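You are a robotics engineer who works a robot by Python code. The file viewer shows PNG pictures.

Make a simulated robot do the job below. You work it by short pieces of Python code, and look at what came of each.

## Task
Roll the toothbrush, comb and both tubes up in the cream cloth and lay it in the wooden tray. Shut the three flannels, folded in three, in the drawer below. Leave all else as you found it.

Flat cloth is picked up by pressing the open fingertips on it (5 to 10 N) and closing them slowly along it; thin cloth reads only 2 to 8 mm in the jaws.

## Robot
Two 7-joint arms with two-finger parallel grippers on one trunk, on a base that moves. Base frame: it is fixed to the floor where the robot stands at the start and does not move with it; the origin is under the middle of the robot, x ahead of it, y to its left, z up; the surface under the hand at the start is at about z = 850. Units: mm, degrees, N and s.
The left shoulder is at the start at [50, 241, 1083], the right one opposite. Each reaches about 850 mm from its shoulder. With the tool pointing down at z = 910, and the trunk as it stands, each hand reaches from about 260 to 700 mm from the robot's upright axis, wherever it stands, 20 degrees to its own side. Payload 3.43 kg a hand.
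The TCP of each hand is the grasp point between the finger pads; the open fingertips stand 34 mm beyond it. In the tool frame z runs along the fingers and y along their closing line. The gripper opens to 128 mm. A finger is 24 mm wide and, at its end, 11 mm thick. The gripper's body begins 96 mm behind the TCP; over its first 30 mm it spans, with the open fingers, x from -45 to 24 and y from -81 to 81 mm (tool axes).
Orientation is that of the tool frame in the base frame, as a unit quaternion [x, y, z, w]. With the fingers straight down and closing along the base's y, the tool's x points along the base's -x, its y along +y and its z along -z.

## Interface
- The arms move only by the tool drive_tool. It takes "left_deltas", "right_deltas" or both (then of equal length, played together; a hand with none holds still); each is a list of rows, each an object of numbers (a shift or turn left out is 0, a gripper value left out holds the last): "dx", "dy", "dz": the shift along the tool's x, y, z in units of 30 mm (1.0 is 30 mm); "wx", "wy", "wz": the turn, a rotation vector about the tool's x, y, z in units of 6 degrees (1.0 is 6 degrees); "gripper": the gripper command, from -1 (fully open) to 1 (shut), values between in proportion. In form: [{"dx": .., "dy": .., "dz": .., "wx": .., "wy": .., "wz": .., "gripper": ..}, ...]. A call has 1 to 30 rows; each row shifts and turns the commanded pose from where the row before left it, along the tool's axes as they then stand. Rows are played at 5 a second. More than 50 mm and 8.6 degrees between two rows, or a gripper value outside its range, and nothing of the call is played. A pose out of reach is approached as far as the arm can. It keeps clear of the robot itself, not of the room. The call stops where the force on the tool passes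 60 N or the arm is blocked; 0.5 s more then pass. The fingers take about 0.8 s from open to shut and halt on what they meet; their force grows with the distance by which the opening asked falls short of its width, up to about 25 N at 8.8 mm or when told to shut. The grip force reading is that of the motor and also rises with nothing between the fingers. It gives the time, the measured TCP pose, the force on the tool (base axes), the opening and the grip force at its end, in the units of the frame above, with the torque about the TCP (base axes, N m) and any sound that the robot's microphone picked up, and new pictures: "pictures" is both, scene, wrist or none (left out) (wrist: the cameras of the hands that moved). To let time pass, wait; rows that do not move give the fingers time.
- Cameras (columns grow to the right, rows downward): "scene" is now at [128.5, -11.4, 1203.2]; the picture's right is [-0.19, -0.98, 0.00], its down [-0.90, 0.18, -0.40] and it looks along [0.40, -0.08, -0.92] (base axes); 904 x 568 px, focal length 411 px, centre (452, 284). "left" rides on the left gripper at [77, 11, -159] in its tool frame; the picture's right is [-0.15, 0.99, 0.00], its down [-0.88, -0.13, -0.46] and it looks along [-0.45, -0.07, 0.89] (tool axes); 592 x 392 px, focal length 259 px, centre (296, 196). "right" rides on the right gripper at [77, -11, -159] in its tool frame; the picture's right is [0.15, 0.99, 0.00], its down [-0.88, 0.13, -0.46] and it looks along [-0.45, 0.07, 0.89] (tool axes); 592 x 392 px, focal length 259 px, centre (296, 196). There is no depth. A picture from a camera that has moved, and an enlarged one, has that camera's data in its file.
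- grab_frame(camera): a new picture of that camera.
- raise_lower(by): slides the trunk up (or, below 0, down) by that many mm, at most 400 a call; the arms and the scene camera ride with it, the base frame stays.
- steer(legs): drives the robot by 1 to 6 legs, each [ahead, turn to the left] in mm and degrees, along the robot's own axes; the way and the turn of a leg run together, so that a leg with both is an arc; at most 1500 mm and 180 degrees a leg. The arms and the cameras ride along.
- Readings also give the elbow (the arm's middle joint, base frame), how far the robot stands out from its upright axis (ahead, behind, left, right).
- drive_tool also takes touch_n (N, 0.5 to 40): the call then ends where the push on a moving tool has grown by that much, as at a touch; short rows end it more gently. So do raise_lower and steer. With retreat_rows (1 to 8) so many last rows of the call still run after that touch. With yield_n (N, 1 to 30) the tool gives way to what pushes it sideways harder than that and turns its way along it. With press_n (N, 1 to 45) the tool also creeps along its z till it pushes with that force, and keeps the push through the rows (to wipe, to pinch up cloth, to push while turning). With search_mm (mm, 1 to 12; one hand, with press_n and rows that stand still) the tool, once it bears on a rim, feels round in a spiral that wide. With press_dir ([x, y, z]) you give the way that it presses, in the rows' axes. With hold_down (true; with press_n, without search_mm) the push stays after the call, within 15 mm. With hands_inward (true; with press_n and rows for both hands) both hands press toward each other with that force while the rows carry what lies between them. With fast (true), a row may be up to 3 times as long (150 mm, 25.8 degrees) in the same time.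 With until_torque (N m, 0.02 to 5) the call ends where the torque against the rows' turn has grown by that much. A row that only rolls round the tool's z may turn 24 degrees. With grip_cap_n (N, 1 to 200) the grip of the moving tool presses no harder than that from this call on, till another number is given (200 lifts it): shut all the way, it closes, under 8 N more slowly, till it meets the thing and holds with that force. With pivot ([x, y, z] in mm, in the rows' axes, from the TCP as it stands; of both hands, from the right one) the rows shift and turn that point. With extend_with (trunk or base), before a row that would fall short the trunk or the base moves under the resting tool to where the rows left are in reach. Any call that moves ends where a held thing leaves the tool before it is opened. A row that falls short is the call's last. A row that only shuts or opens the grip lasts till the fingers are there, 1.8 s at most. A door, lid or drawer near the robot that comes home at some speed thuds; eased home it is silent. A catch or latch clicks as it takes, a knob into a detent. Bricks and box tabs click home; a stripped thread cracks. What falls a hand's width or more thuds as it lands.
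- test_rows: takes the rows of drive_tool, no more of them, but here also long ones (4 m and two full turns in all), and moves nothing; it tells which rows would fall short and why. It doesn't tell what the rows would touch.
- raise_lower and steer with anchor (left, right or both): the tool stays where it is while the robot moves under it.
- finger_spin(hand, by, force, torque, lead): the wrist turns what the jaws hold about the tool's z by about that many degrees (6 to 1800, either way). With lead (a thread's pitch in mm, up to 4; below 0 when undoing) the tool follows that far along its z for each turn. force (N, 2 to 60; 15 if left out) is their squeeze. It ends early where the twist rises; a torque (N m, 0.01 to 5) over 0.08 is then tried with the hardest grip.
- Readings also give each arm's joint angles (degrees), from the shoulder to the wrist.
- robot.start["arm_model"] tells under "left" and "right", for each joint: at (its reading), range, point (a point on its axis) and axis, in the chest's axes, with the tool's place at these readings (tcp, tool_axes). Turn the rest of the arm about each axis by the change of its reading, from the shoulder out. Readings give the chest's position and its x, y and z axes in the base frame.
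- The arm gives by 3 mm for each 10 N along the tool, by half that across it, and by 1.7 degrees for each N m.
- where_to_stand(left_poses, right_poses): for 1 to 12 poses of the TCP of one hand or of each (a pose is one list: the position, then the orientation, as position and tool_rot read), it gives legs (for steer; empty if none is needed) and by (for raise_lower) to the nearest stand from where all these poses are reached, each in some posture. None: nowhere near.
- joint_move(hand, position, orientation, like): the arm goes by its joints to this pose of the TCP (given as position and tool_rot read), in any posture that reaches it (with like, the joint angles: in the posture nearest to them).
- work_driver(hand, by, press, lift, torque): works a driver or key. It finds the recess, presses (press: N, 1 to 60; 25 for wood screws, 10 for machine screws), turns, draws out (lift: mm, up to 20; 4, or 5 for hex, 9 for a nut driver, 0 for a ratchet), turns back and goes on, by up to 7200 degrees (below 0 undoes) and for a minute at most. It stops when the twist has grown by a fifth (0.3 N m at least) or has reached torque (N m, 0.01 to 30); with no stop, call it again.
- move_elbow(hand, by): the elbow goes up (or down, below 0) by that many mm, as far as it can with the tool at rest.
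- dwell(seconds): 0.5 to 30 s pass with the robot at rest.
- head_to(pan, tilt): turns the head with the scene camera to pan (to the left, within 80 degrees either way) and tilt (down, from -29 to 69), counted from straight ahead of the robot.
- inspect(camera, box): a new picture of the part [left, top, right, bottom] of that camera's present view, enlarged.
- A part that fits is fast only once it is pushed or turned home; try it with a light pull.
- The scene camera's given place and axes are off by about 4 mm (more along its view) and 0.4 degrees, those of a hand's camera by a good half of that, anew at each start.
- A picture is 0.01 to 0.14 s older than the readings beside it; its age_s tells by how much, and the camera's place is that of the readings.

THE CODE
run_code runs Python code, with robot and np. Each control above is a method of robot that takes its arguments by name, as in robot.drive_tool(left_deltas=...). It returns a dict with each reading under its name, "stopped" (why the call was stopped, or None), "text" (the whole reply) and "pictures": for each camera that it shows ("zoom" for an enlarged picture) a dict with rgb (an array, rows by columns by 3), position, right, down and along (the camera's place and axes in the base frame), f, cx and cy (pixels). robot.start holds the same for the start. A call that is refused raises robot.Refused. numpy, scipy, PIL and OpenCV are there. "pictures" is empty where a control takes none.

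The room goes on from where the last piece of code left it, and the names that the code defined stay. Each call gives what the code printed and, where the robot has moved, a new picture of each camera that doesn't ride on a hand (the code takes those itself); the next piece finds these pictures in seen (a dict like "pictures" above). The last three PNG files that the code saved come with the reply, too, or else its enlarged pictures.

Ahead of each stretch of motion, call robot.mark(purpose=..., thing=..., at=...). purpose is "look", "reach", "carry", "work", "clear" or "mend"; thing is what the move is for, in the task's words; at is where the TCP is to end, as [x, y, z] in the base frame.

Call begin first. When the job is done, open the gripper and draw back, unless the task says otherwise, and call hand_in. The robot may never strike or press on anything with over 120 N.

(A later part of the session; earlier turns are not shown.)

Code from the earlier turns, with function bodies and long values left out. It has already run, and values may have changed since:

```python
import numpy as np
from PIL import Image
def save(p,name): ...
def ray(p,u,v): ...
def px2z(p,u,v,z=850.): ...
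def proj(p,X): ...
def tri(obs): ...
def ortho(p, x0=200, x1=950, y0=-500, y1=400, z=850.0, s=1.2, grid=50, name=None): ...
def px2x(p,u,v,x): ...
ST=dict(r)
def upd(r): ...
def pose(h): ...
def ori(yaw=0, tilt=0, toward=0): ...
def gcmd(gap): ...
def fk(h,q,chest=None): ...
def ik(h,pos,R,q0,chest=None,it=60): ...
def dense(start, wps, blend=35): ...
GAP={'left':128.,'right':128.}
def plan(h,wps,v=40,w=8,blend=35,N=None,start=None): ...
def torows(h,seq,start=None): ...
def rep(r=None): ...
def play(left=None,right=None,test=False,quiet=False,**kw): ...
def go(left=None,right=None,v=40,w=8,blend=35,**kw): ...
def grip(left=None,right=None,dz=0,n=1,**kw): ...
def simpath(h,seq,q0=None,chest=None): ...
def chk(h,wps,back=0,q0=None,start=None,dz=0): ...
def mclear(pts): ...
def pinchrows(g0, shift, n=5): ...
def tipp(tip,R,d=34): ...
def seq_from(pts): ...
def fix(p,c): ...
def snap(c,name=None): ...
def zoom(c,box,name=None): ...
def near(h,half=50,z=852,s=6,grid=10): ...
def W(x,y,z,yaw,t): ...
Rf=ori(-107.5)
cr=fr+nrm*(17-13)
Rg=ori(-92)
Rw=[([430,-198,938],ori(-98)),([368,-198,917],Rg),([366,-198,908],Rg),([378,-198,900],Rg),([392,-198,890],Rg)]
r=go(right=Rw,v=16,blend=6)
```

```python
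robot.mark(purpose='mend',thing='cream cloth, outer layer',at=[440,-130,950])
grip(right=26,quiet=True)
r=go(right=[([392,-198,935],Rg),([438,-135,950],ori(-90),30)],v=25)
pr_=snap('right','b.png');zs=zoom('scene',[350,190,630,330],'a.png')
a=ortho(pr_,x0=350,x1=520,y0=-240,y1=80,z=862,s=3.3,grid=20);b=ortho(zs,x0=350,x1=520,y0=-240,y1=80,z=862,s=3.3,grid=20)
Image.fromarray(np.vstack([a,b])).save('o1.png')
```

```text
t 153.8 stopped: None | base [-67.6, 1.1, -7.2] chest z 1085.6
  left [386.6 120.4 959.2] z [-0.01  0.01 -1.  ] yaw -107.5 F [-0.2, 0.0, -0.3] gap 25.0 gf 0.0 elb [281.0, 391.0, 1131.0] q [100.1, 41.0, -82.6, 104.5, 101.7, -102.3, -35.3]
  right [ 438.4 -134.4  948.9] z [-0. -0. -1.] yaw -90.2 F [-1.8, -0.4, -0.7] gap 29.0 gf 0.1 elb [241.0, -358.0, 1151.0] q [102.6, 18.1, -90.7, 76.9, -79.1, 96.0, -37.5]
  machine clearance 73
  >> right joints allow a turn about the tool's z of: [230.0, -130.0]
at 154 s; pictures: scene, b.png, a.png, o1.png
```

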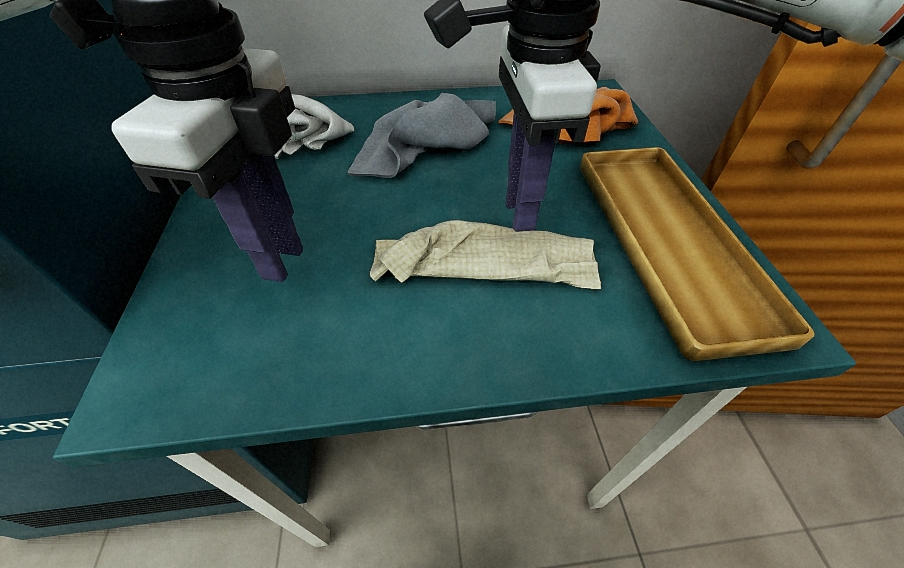

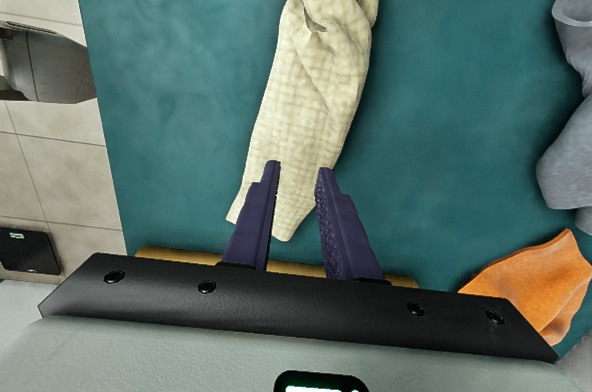

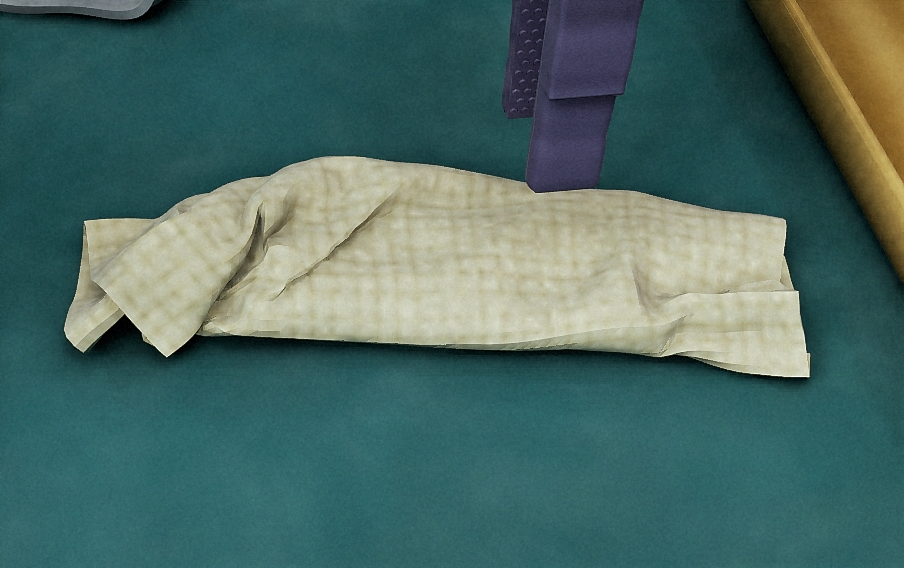

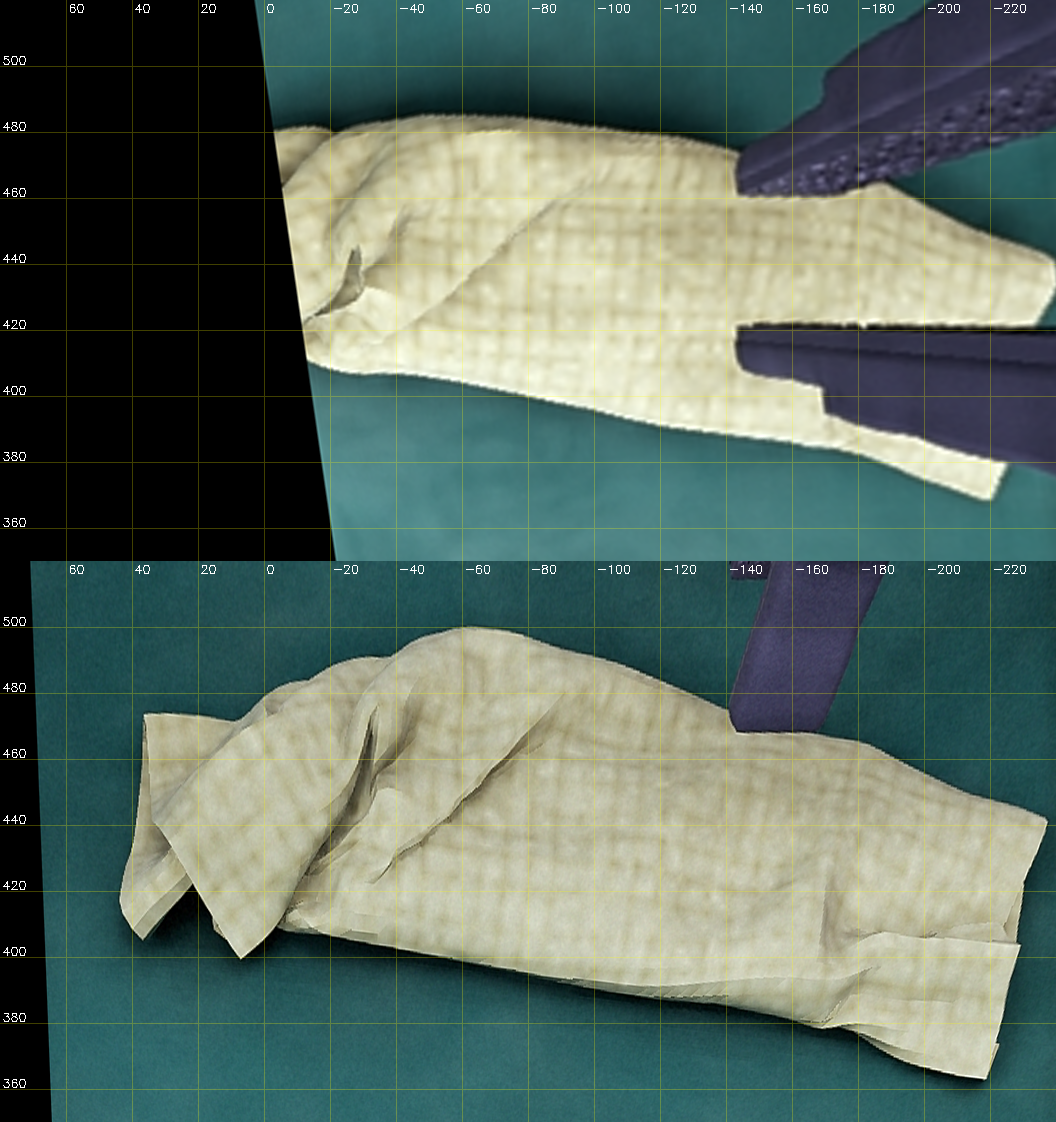

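```python
robot.mark(purpose='mend',thing='cream cloth, inner corner',at=[412,36,915])
Rq=ori(-35)
Lw=[([280,235,965],ori(-90))];Rw=[([425,-20,950],ori(-55)),([413,35,940],Rq,28),([413,35,915],Rq)]
print(chk('left',Lw),chk('right',Rw))
t=go(left=Lw,right=Rw,test=True)
if 'every row' in t:
    r=go(left=Lw,right=Rw)
    zoom('right',[200,80,400,240],'a.png');zs=zoom('scene',[340,210,460,310],'b.png')
    Image.fromarray(near('right',half=60,z=856,s=7)).save('o1.png')
```

```text
{'err': np.float64(0.0), 'clear': 79, 'q': array([ 103.,   70.,  -78.,  132.,  110., -105.,  -19.]), 'elb': array([ 170.,  502., 1118.]), 'qmin': array([ 100.,   45.,  -82.,  109.,  103., -105.,  -32.]), 'qmax': array([ 103.,   70.,  -78.,  132.,  110., -102.,  -19.])} {'err': np.float64(0.3), 'clear': 297, 'q': array([ 99.,  -7., -89.,  64., -82.,  93., -81.]), 'elb': array([ 266., -227., 1131.]), 'qmin': array([ 99.,  -7., -90.,  64., -82.,  93., -81.]), 'qmax': array([102.,  16., -88.,  77., -79.,  96., -40.])}
9 rows: every row is in reach
t 156.1 stopped: None | base [-67.6, 1.1, -7.2] chest z 1085.6
  left [279.6 235.4 966.2] z [-0.  0. -1.] yaw -90.2 F [0.3, -0.2, -1.8] gap 25.0 gf 0.1 elb [171.0, 502.0, 1116.0] q [102.0, 70.0, -76.7, 131.3, 110.0, -105.5, -18.8]
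  right [411.2  35.  913.9] z [ 0. -0. -1.] yaw -34.6 F [-0.8, 0.3, -1.4] gap 29.0 gf 0.1 elb [266.0, -228.0, 1130.0] q [98.2, -6.4, -89.2, 65.0, -82.6, 93.4, -80.5]
  machine clearance 132
  >> left joints allow a turn about the tool's z of: [150.0, -190.0]
  >> right joints allow a turn about the tool's z of: [260.0, -90.0]
at 156 s; pictures: scene, a.png, b.png, o1.png
```

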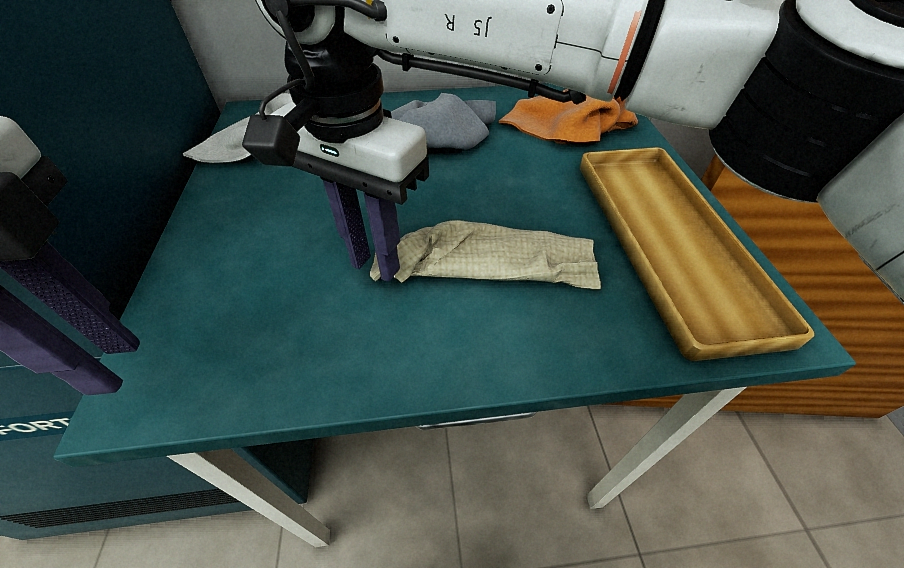

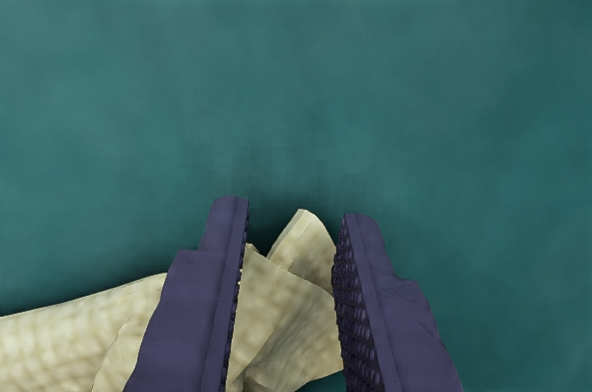

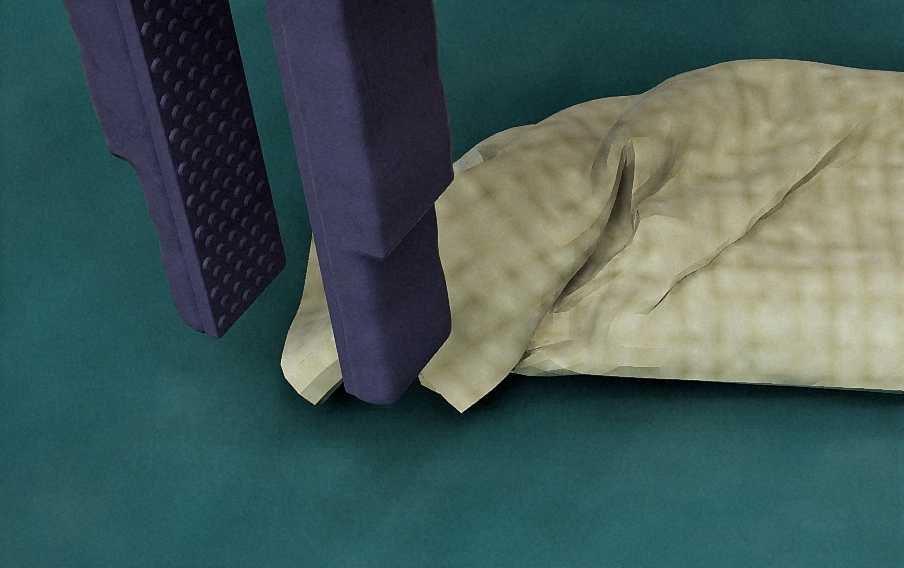

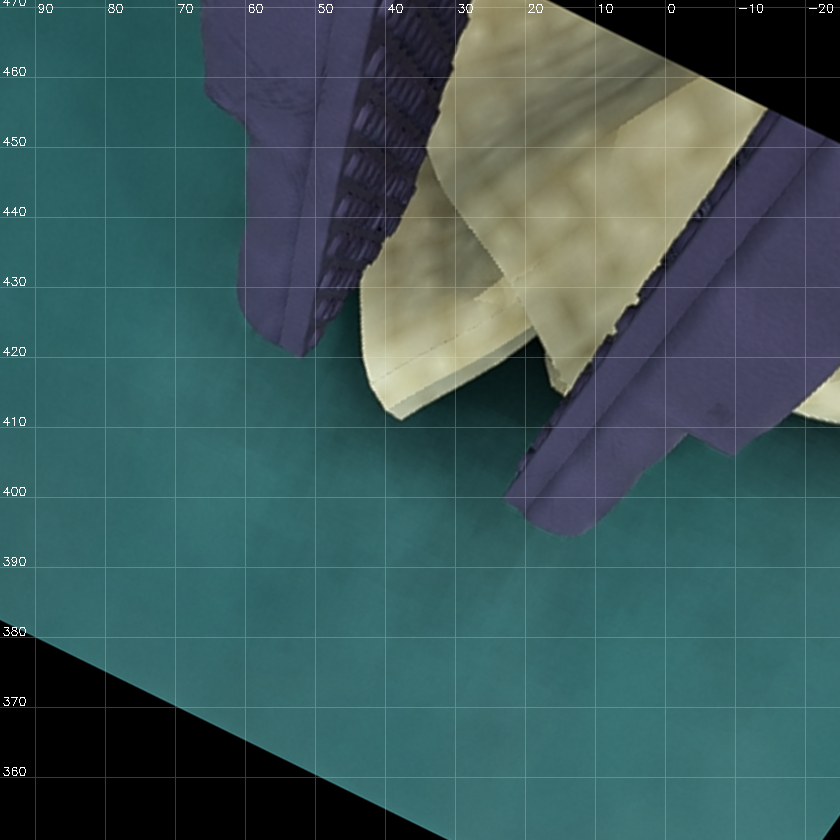

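```python
Rq=ori(-48)
r=go(right=[([415,37,900],Rq,26),([415,37,887],Rq)],v=12,quiet=True)
r=upd(robot.drive_tool(right_deltas=[{}]*2+pinchrows(26,0,3)+[{}],press_n=4));rep(r)
GAP['right']=0
zoom('right',[200,80,400,240],'a.png')
if ST['right_finger_gap']>0.8:
    robot.mark(purpose='mend',thing='let the things slide out of the cloth',at=[470,-20,1030])
    r=go(right=[([420,40,950],Rq),([450,10,1030],ori(-55,10,0))],v=20)
    zs=zoom('scene',[300,20,680,330],'b.png');snap('left','c.png')
```

```text
t 165.0 stopped: None | base [-67.6, 1.1, -7.2] chest z 1085.6
  left [279.7 234.9 965.9] z [-0.  0. -1.] yaw -90.2 F [0.3, 0.0, -1.1] gap 25.0 gf 0.1 elb [172.0, 501.0, 1116.0] q [102.0, 69.9, -76.8, 131.2, 110.0, -105.5, -18.8]
  right [415.5  37.1 886.1] z [-0. -0. -1.] yaw -48.1 F [0.0, -0.6, 2.9] gap 4.1 gf 5.0 elb [267.0, -223.0, 1116.0] q [95.9, -7.2, -91.4, 63.9, -83.9, 90.8, -67.7]
  machine clearance 132
  >> right joints allow a turn about the tool's z of: [240.0, -100.0]
t 167.3 stopped: None | base [-67.6, 1.1, -7.2] chest z 1085.6
  left [280.1 235.  965.8] z [-0.  0. -1.] yaw -90.2 F [0.2, 0.4, -0.9] gap 25.0 gf 0.0 elb [172.0, 501.0, 1116.0] q [102.0, 69.9, -76.7, 131.2, 110.0, -105.5, -18.8]
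  right [ 449.5   10.  1027.6] z [ 0.17 -0.   -0.99] yaw -54.7 F [-1.4, -1.5, -1.8] gap 3.1 gf 2.8 elb [251.0, -236.0, 1191.0] q [109.8, -4.5, -85.2, 60.7, -82.5, 97.3, -65.4]
  machine clearance 131
  >> right joints allow a turn about the tool's z of: [240.0, -100.0]
at 167 s; pictures: scene, a.png, b.png, c.png
```

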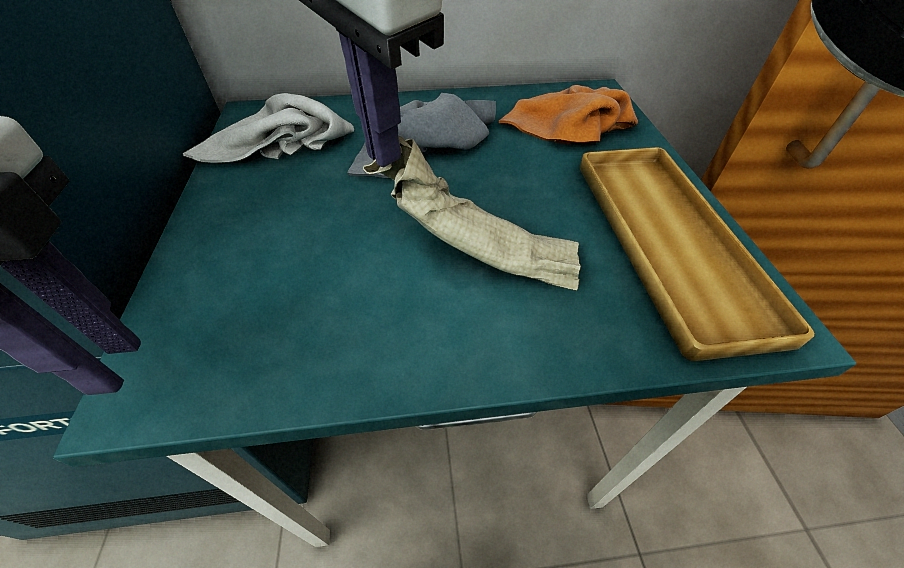

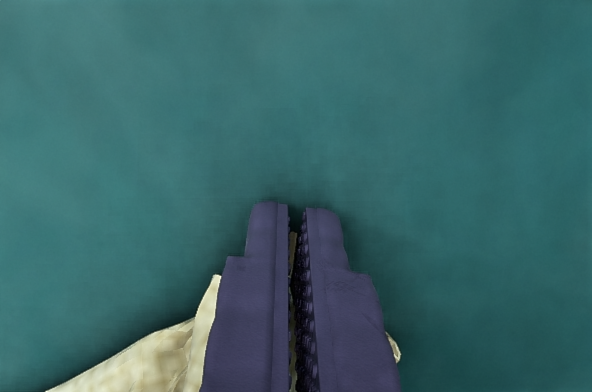

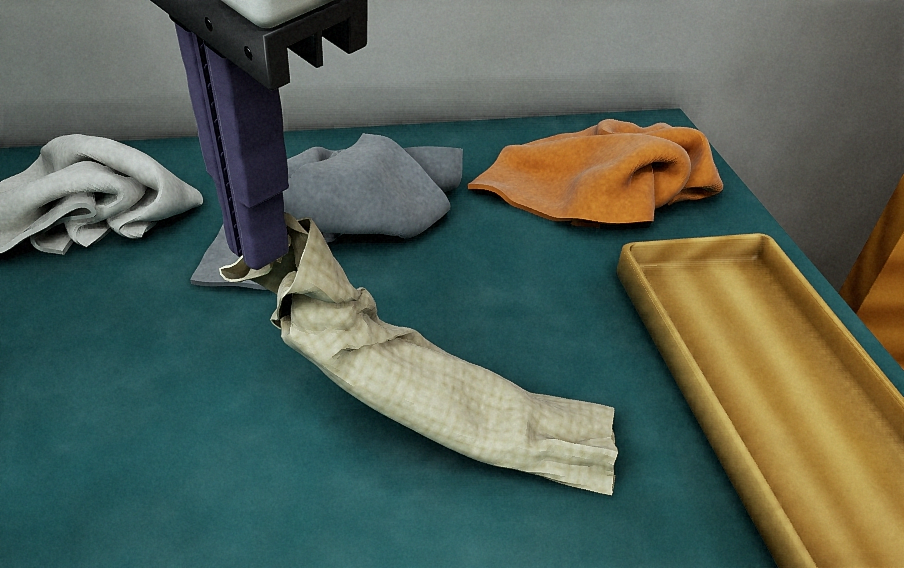

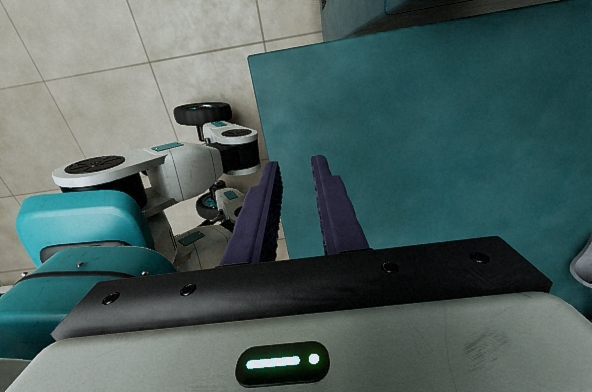

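```python
Rw=[([510,-90,1065],ori(-60,20,0)),([520,-190,1105],ori(-70,30,0))]
print(chk('right',Rw))
t=go(right=Rw,v=20,test=True)
if 'every row' in t:
    r=go(right=Rw,v=20)
    zs=zoom('scene',[420,0,800,330],'b.png');snap('right','c.png')
```

```text
{'err': np.float64(0.3), 'clear': 341, 'q': array([114.,  26., -85.,  78., -93.,  89., -64.]), 'elb': array([ 205., -392., 1206.]), 'qmin': array([110.,  -2., -86.,  62., -93.,  89., -68.]), 'qmax': array([114.,  26., -85.,  78., -84.,  97., -64.])}
13 rows: every row is in reach
t 170.5 stopped: None | base [-67.6, 1.1, -7.2] chest z 1085.6
  left [280.1 235.  965.7] z [-0.  0. -1.] yaw -90.2 F [0.4, -0.3, -1.4] gap 25.0 gf 0.0 elb [171.0, 501.0, 1116.0] q [102.0, 69.9, -76.7, 131.2, 110.0, -105.5, -18.8]
  right [ 520.5 -190.6 1105.4] z [ 0.5  -0.   -0.87] yaw -67.2 F [-1.2, 0.9, -1.2] gap 3.1 gf 2.3 elb [206.0, -392.0, 1205.0] q [114.0, 25.7, -84.8, 77.9, -93.6, 88.8, -64.1]
  machine clearance 131
  >> right joints allow a turn about the tool's z of: [230.0, -100.0]
at 171 s; pictures: scene, b.png, c.png
```

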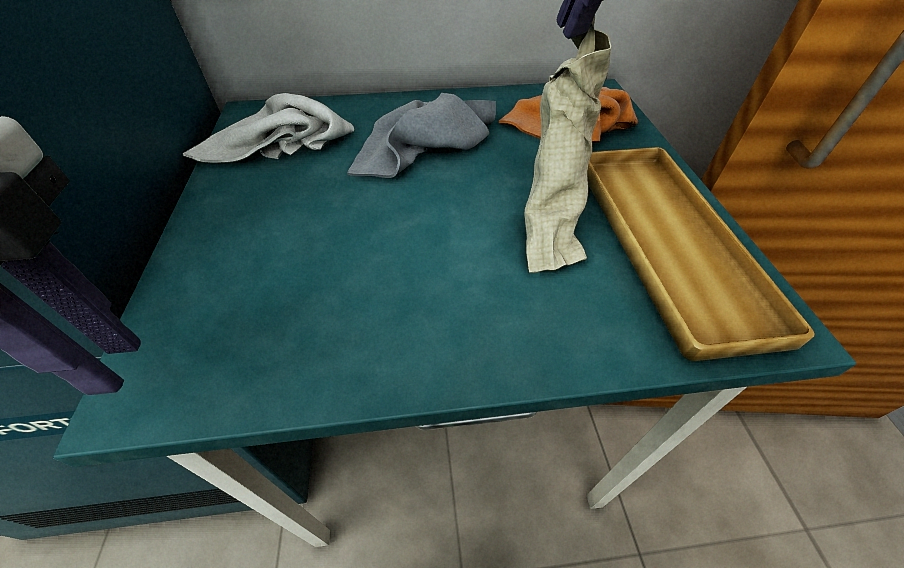

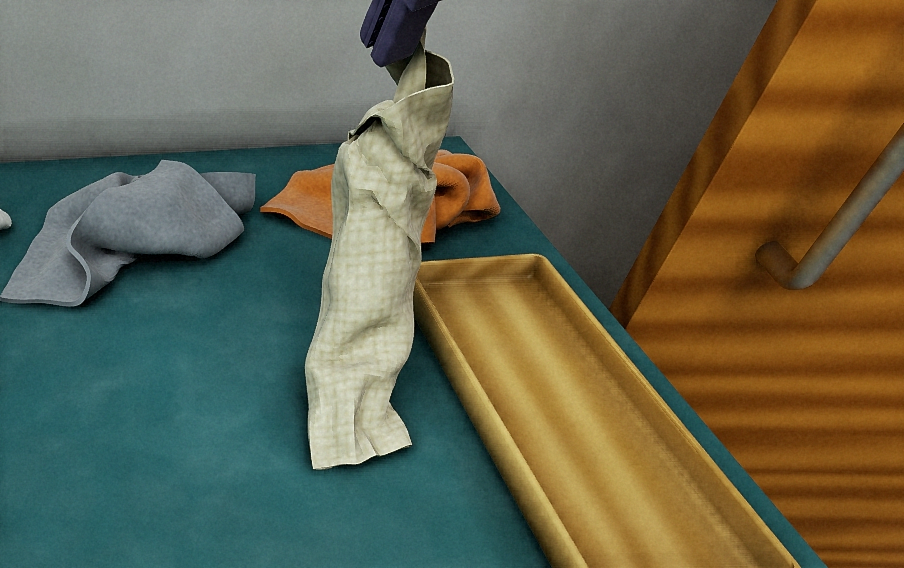

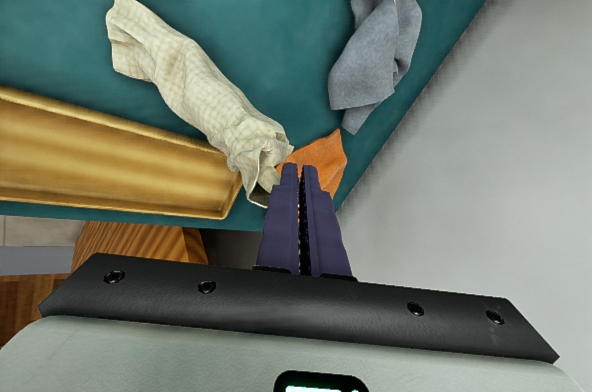

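```python
def T(x,y,z,yaw,t,to=0): 
    R=ori(yaw,t,to);return (tipp([x,y,z],R),R)
Rw=[T(505,-198,1135,-70,34),T(455,-204,1175,-72,38)]
print(chk('right',Rw),chk('right',Rw+[T(410,-205,1260,-75,48)]))
t=go(right=Rw,v=12,test=True)
if 'every row' in t:
    r=go(right=Rw,v=12)
    zs=zoom('scene',[420,0,800,330],'b.png');snap('right','c.png')
```

```text
{'err': np.float64(0.3), 'clear': 525, 'q': array([125.,  35., -79.,  93., -90.,  96., -55.]), 'elb': array([ 155., -430., 1241.]), 'qmin': array([116.,  27., -84.,  80., -93.,  90., -63.]), 'qmax': array([125.,  35., -79.,  93., -90.,  96., -55.])} {'err': np.float64(0.3), 'clear': 525, 'q': array([134.,  37., -74.,  97., -89., 100., -50.]), 'elb': array([ 122., -436., 1269.]), 'qmin': array([116.,  27., -84.,  80., -93.,  90., -63.]), 'qmax': array([134.,  37., -74.,  97., -89., 100., -50.])}
12 rows: every row is in reach
t 173.6 stopped: None | base [-67.6, 1.1, -7.2] chest z 1085.6
  left [280.  235.  965.8] z [-0.  0. -1.] yaw -90.2 F [0.9, 0.1, -1.0] gap 25.0 gf 0.1 elb [171.0, 501.0, 1116.0] q [102.0, 69.9, -76.8, 131.2, 110.0, -105.5, -18.8]
  right [ 433.1 -203.9 1201.9] z [ 0.62  0.   -0.79] yaw -67.3 F [-0.4, 0.6, -0.3] gap 2.5 gf 25.6 elb [155.0, -430.0, 1240.0] q [124.5, 34.6, -78.0, 93.1, -89.8, 96.6, -55.2]
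  machine clearance 131
  >> right joints allow a turn about the tool's z of: [220.0, -110.0]
at 175 s; pictures: scene, b.png, c.png
```

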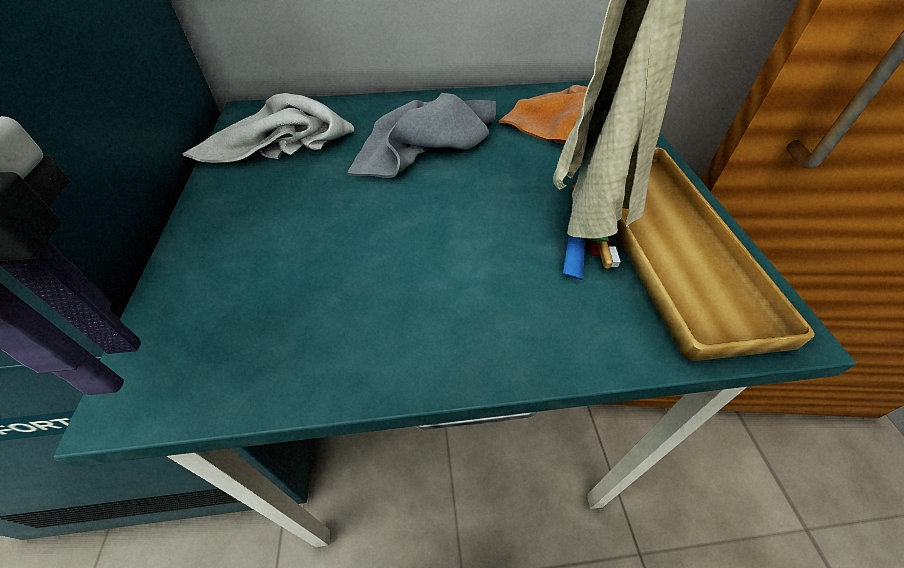

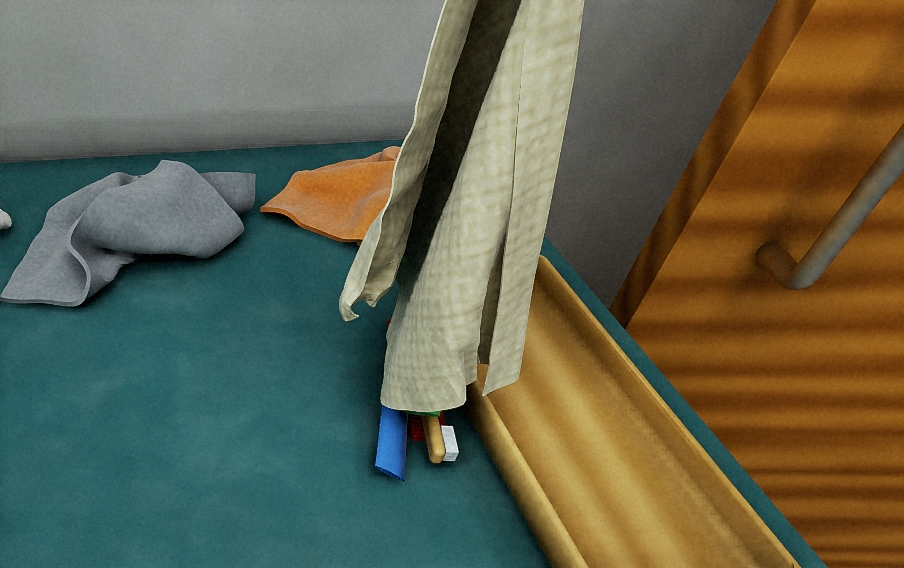

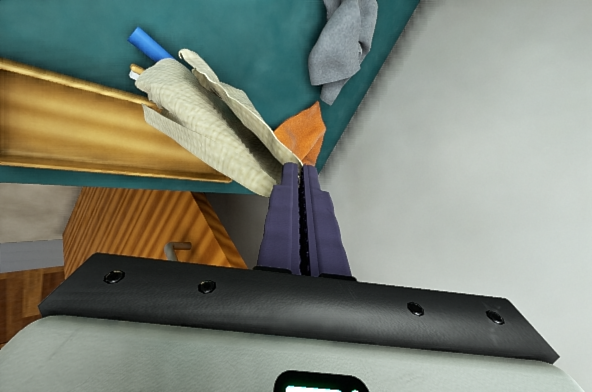

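```python
robot.mark(purpose='mend',thing='spread the cream cloth',at=[440,-30,1240])
Rw=[T(455,-170,1215,-76,42),T(470,-30,1215,-85,44)]
print(chk('right',Rw))
t=go(right=Rw,v=22,test=True)
if 'every row' in t:
    r=go(right=Rw,v=22)
    upd(robot.head_to(pan=4,tilt=30))
    ps=snap('scene');pr_=snap('right','c.png');pl_=snap('left','b.png')
```

```text
{'err': np.float64(0.0), 'clear': 376, 'q': array([130.,   7., -79.,  76., -94.,  95., -31.]), 'elb': array([ 190., -289., 1288.]), 'qmin': array([126.,   7., -79.,  76., -94.,  95., -52.]), 'qmax': array([130.,  32., -77.,  92., -90.,  97., -31.])}
10 rows: every row is in reach
t 178.5 stopped: None | base [-67.6, 1.1, -7.2] chest z 1085.9
  left [280.  234.8 965.8] z [-0.  0. -1.] yaw -90.3 F [0.9, 0.4, -0.4] gap 25.0 gf 0.1 elb [172.0, 501.0, 1116.0] q [101.9, 69.9, -76.8, 131.2, 109.9, -105.4, -18.8]
  right [ 447.3  -29.8 1238.7] z [ 0.7   0.   -0.72] yaw -83.1 F [-2.1, -0.7, 0.0] gap 2.5 gf 25.3 elb [189.0, -290.0, 1290.0] q [130.4, 6.7, -79.9, 76.3, -94.1, 94.0, -30.9]
  machine clearance 131
  >> right joints allow a turn about the tool's z of: [200.0, -140.0]
at 182 s; pictures: scene, c.png, b.png
```

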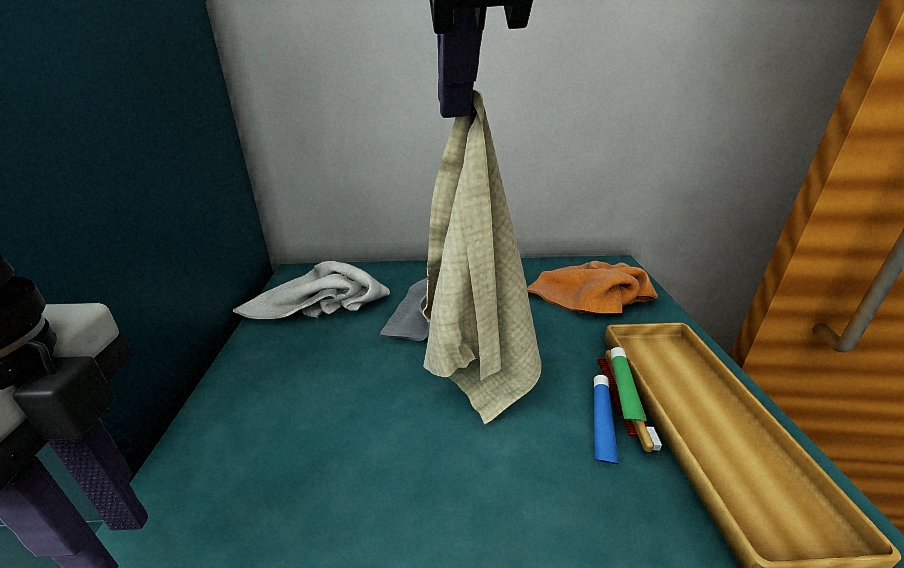

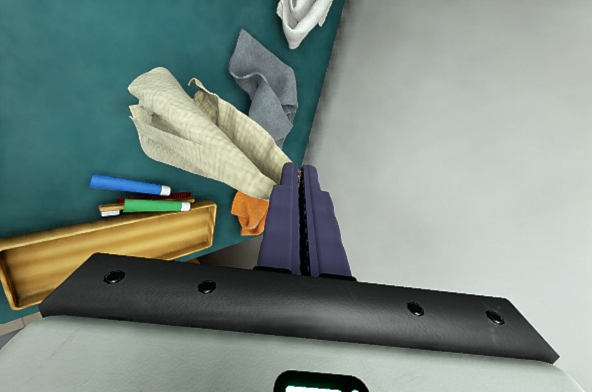

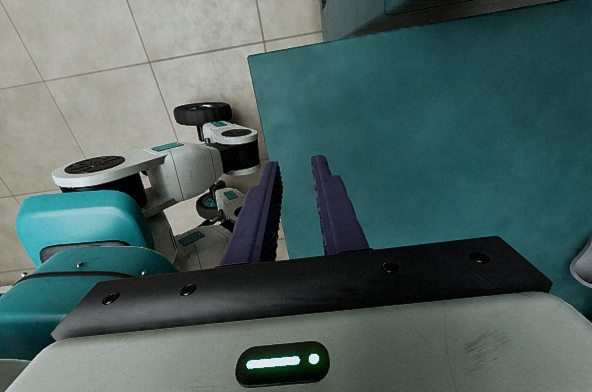

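```python
z1=zoom('scene',[380,70,600,260],'a.png');z2=zoom('scene',[380,250,600,440],'b.png');z3=zoom('right',[110,50,330,215],'c.png')
```

```text
at 185 s; pictures: a.png, b.png, c.png
```

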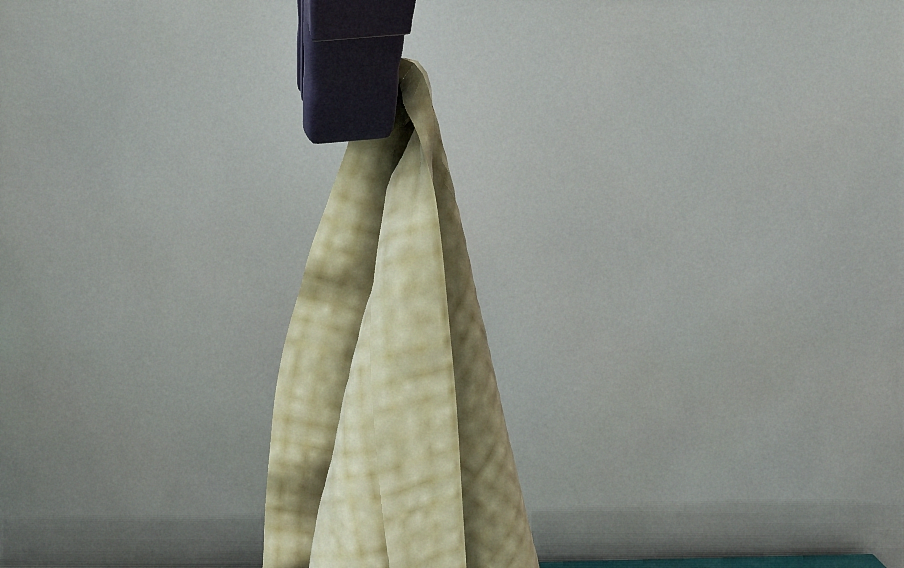

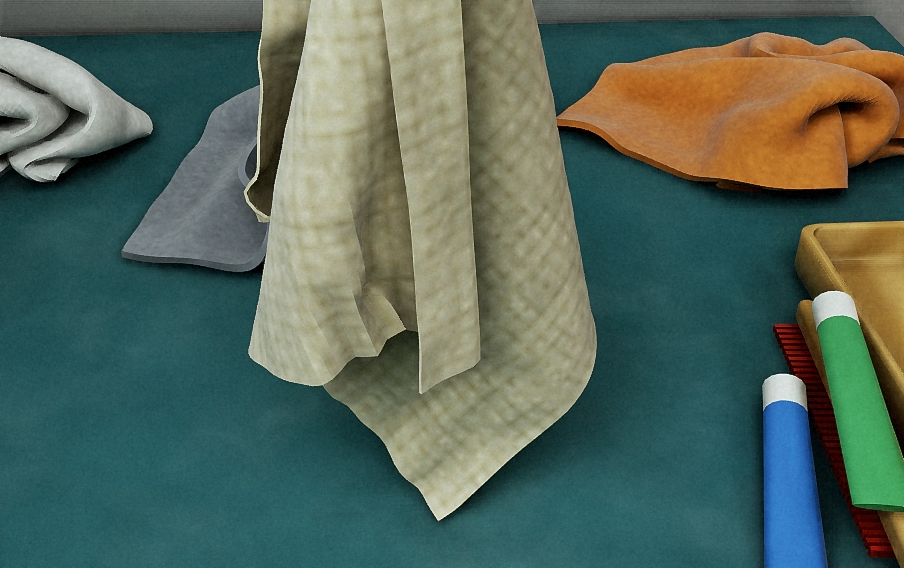

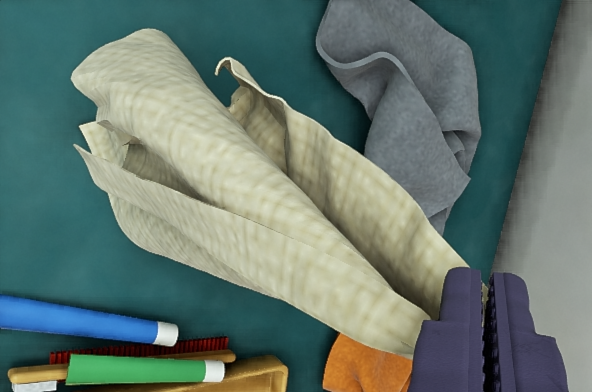

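```python
print('front corner',tri([(z2,420,392),(z3,75,145)]))
print('hem fold bottom',tri([(z2,480,359),(z3,95,183)]))
print('back corner',tri([(z2,265,221),(z3,217,73)]))
print('lowest',tri([(z2,438,520),(z3,80,127)]))
print('left flute',tri([(z2,249,350),(z3,155,30)]),tri([(z2,322,385),(z3,73,77)]))
print('right bulge',tri([(z2,590,375),(z3,127,243)]))
```

```text
front corner (array([419.51, -53.94, 953.06]), [array([-0.4,  0.2]), array([0.1, 0.3])])
hem fold bottom (array([426.64, -74.08, 960.11]), [array([-4.9,  1.9]), array([0.9, 3.4])])
back corner (array([479.67,  -1.82, 985.34]), [array([ 2.3, -0.7]), array([-0.3, -1.8])])
lowest (array([448.13, -67.74, 855.25]), [array([-0.2,  0.1]), array([0.1, 0.2])])
left flute (array([467.64,   7.28, 932.32]), [array([-1.1,  0.4]), array([0.3, 0.9])]) (array([419.17, -19.11, 958.  ]), [array([-2.2,  0.7]), array([0.5, 1.7])])
right bulge (array([ 452.83, -123.35,  926.57]), [array([-2.7,  1.1]), array([0.5, 1.7])])
at 185 s; pictures: none, as the robot has not moved
```

```python
print('edge',tri([(z2,246,192),(z3,229,58)]),tri([(z2,260,100),(z3,285,100)]))
Rw=[T(435,-118,1255,-85,46)]
Lw=[T(340,130,1010,-85,25,-75)+(36,),T(440,-25,1075,-82,50,-82)]
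print(chk('left',Lw),chk('right',Rw))
t=go(left=Lw,right=Rw,v=22,test=True)
```

```text
edge (array([480.55,   6.47, 997.58]), [array([-2. ,  0.6]), array([0.4, 1.6])]) (array([ 495.38,   -2.52, 1029.36]), [array([ 5.7, -2. ]), array([-0.8, -4.7])])
{'err': np.float64(0.2), 'clear': 55, 'q': array([ 97.,  45., -69.,  98., 115., -67., -19.]), 'elb': array([ 269.,  412., 1120.]), 'qmin': array([  97.,   45.,  -75.,   98.,  112., -103.,  -19.]), 'qmax': array([103.,  69., -69., 129., 115., -67., -16.])} {'err': np.float64(0.2), 'clear': 395, 'q': array([134.,  21., -76.,  87., -91.,  98., -35.]), 'elb': array([ 157., -365., 1293.]), 'qmin': array([131.,  10., -79.,  79., -93.,  95., -35.]), 'qmax': array([134.,  21., -76.,  87., -91.,  98., -31.])}
16 rows: every row is in reach
at 185 s; pictures: scene
```

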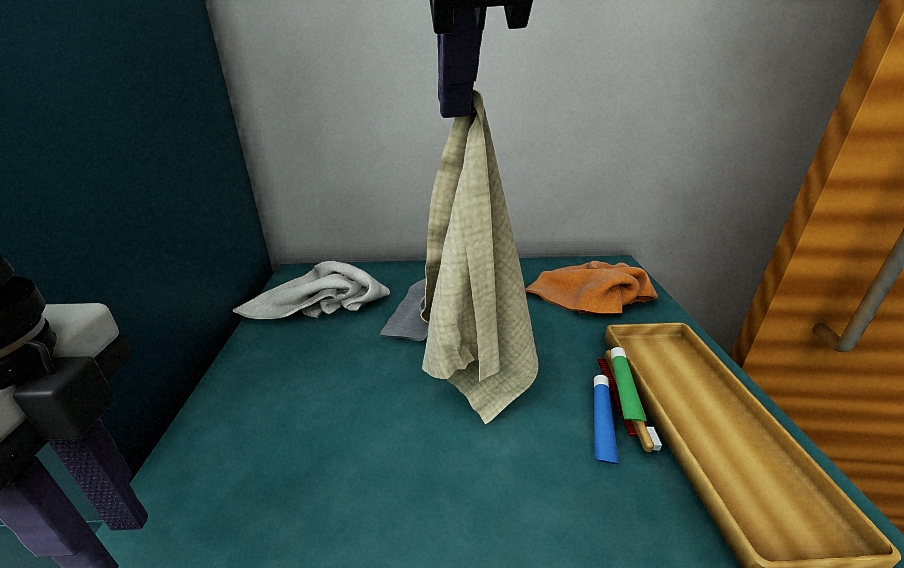

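```python
Rw=[T(450,-95,1255,-40,46,45)]
Lw=[T(320,140,1000,-75,25,-55)+(36,),T(385,5,1075,-55,52,-55)]
print(chk('left',Lw),chk('right',Rw))
t=go(left=Lw,right=Rw,v=22,w=5,test=True)
if 'every row' in t:
    robot.mark(purpose='mend',thing='cream cloth, second corner',at=list(Lw[-1][0]))
    r=go(left=Lw,right=Rw,v=22,w=5)
    upd(robot.dwell(seconds=1))
    ps=snap('scene');pr_=snap('right','c.png');pl_=snap('left','b.png')
```

```text
{'err': np.float64(0.0), 'clear': 133, 'q': array([105.,  57., -71., 130.,  91., -63.,  33.]), 'elb': array([ 224.,  459., 1139.]), 'qmin': array([ 103.,   57.,  -75.,  130.,   91., -103.,  -16.]), 'qmax': array([106.,  70., -70., 132., 112., -63.,  33.])} {'err': np.float64(0.0), 'clear': 397, 'q': array([120.,  28., -63.,  77., -76.,  88., -86.]), 'elb': array([ 182., -404., 1233.]), 'qmin': array([120.,  10., -78.,  77., -93.,  86., -86.]), 'qmax': array([130.,  28., -63.,  83., -76.,  92., -35.])}
14 rows: every row is in reach
t 188.3 stopped: None | base [-67.6, 1.1, -7.2] chest z 1085.7
  left [ 369.8   26.2 1095.9] z [ 0.45 -0.65 -0.61] yaw -55.0 F [-0.4, 1.4, -2.2] gap 37.1 gf 0.1 elb [225.9, 458.0, 1135.0] q [103.2, 56.4, -69.1, 129.6, 90.2, -63.9, 33.0]
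  right [ 432.  -112.1 1279.2] z [ 0.51  0.51 -0.7 ] yaw -38.2 F [-2.7, -0.6, -2.6] gap 2.5 gf 24.6 elb [183.0, -403.0, 1232.0] q [119.4, 27.8, -62.8, 76.8, -76.3, 88.2, -85.4]
  machine clearance 139
  >> left joints allow a turn about the tool's z of: [200.0, -140.0]
  >> right joints allow a turn about the tool's z of: [290.0, -80.0]
at 192 s; pictures: scene, c.png, b.png
```

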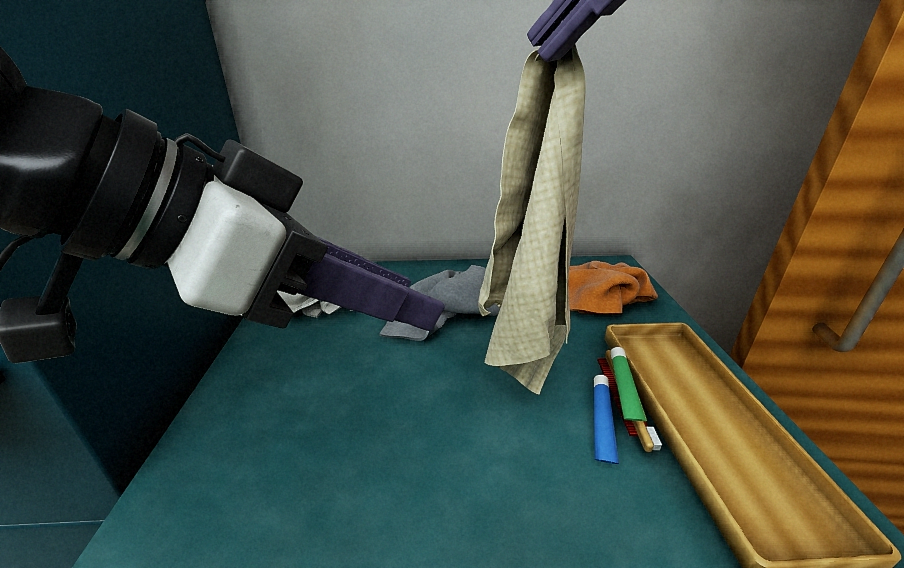

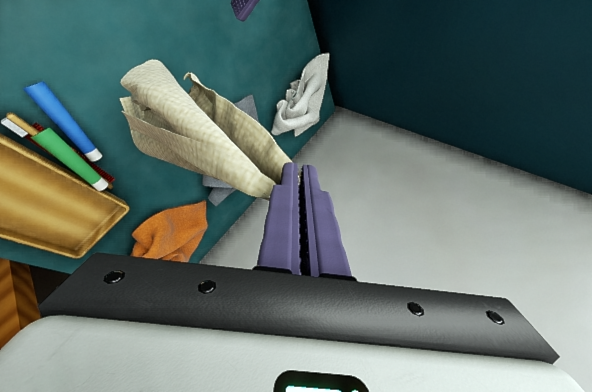

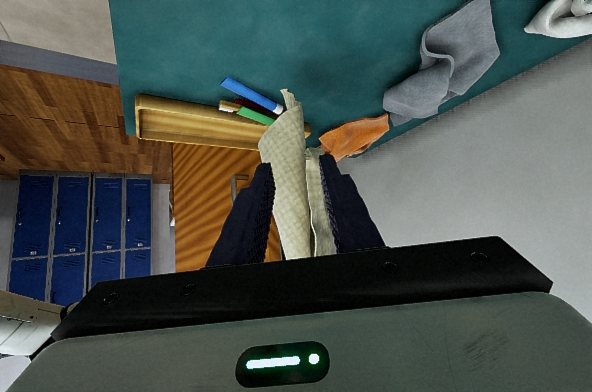

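```python
z1=zoom('scene',[440,220,600,380],'a.png');z2=zoom('left',[240,110,370,240],'b.png');z3=zoom('right',[110,40,280,170],'c.png')
```

```text
at 192 s; pictures: a.png, b.png, c.png
```

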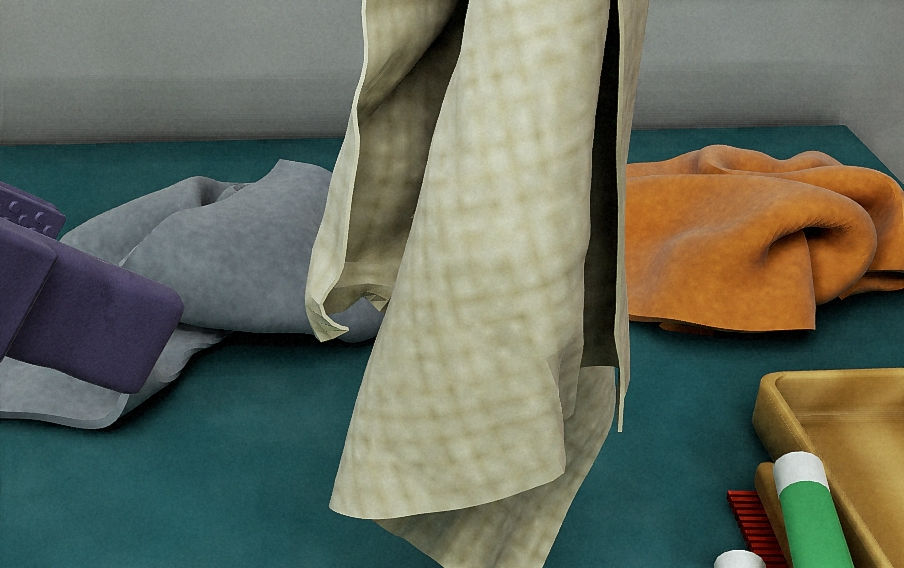

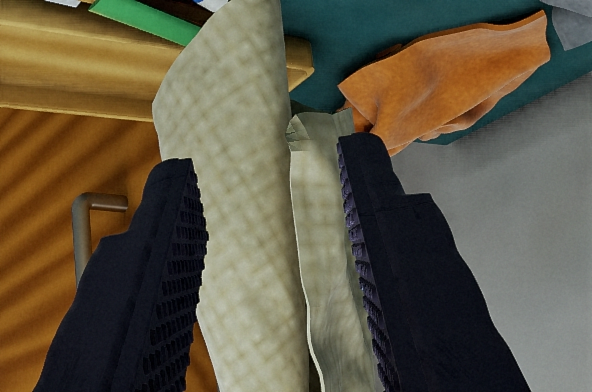

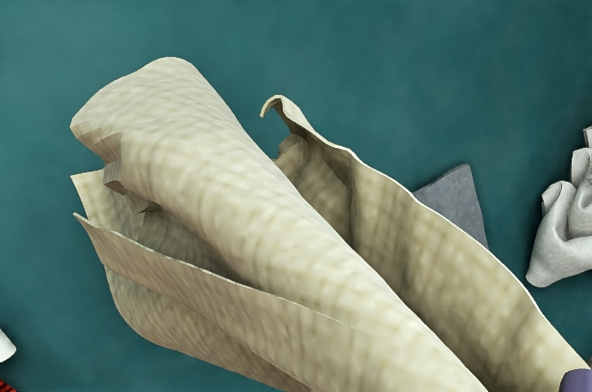

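```python
print('corner tip',tri([(z1,347,329),(z3,262,116)]))
print('curl',tri([(z1,321,305),(z3,276,96),(z2,288,135)]))
print('edge',tri([(z1,358,118),(z3,352,151)]), 'edge up',tri([(z1,345,265),(z3,300,112)]))
print('flute tip',tri([(z1,331,508),(z3,170,57)]))
print('bottom back',tri([(z1,378,300),(z3,283,150)]))
p,R=pose('left')
for nm,X in dict(curl=tri([(z1,321,305),(z3,276,96),(z2,288,135)])[0],edge=tri([(z1,358,118),(z3,352,151)])[0],back=tri([(z1,378,300),(z3,283,150)])[0],flute=tri([(z1,331,508),(z3,170,57)])[0]).items():
    print(nm,X,'tool',R.inv().apply(X-p),proj(z2,X))
```

```text
corner tip (array([ 437.35,  -65.12, 1026.13]), [array([1.7, 1.1]), array([ 1.4, -0.2])])
curl (array([ 432.81,  -56.83, 1034.59]), [array([1.3, 9.6]), array([4. , 1.7]), array([0.5, 4.2])])
edge (array([ 437.66,  -63.34, 1092.38]), [array([-4.1, -2.5]), array([-3.2,  0.5])]) edge up (array([ 433.09,  -60.37, 1051.6 ]), [array([-7.3, -4.4]), array([-5.8,  0.7])])
flute tip (array([419.78, -64.69, 973.63]), [array([15.6,  8.2]), array([12.2, -1.6])])
bottom back (array([ 448.76,  -71.85, 1030.62]), [array([-10.3,  -6.2]), array([-8.2,  1. ])])
curl [ 432.81  -56.83 1034.59] tool [-16.27   3.79 120.12] [288.45 139.18]
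edge [ 437.66  -63.34 1092.38] tool [-66.82   4.07  90.93] [309.38 295.08]
back [ 448.76  -71.85 1030.62] tool [-26.35   8.23 139.47] [301.86 146.15]
flute [419.78 -64.69 973.63] tool [ 32.4  -11.44 156.82] [230.5   -5.22]
at 192 s; pictures: none, as the robot has not moved
```

```python
Lw=[T(424,-40,1060,-55,52,-55)+(24,),T(441.5,-65,1041,-55,52,-55)]
print(chk('left',Lw))
r=go(left=Lw,v=18)
z1=zoom('scene',[440,220,600,380],'a.png');z2=zoom('left',[240,110,370,240],'b.png');z3=zoom('right',[110,20,300,170],'c.png')
```

```text
{'err': np.float64(0.0), 'clear': 95, 'q': array([ 99.,  42., -76., 118.,  78., -60.,  35.]), 'elb': array([ 278.,  396., 1128.]), 'qmin': array([ 99.,  42., -76., 118.,  78., -63.,  33.]), 'qmax': array([102.,  53., -71., 127.,  88., -60.,  35.])}
t 193.8 stopped: None | base [-67.6, 1.1, -7.2] chest z 1085.6
  left [ 426.4  -42.9 1061.9] z [ 0.45 -0.64 -0.62] yaw -55.1 F [-0.3, 1.1, -1.9] gap 23.9 gf 0.0 elb [278.0, 397.0, 1129.0] q [99.3, 42.1, -76.4, 117.7, 78.5, -59.4, 34.5]
  right [ 432.1 -112.1 1279.1] z [ 0.51  0.51 -0.7 ] yaw -38.3 F [-2.3, -0.7, -2.0] gap 2.5 gf 25.4 elb [183.0, -402.0, 1232.0] q [119.4, 27.8, -62.8, 76.8, -76.3, 88.2, -85.3]
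  machine clearance 95
  >> left joints allow a turn about the tool's z of: [210.0, -140.0]
at 195 s; pictures: scene, a.png, b.png, c.png
```

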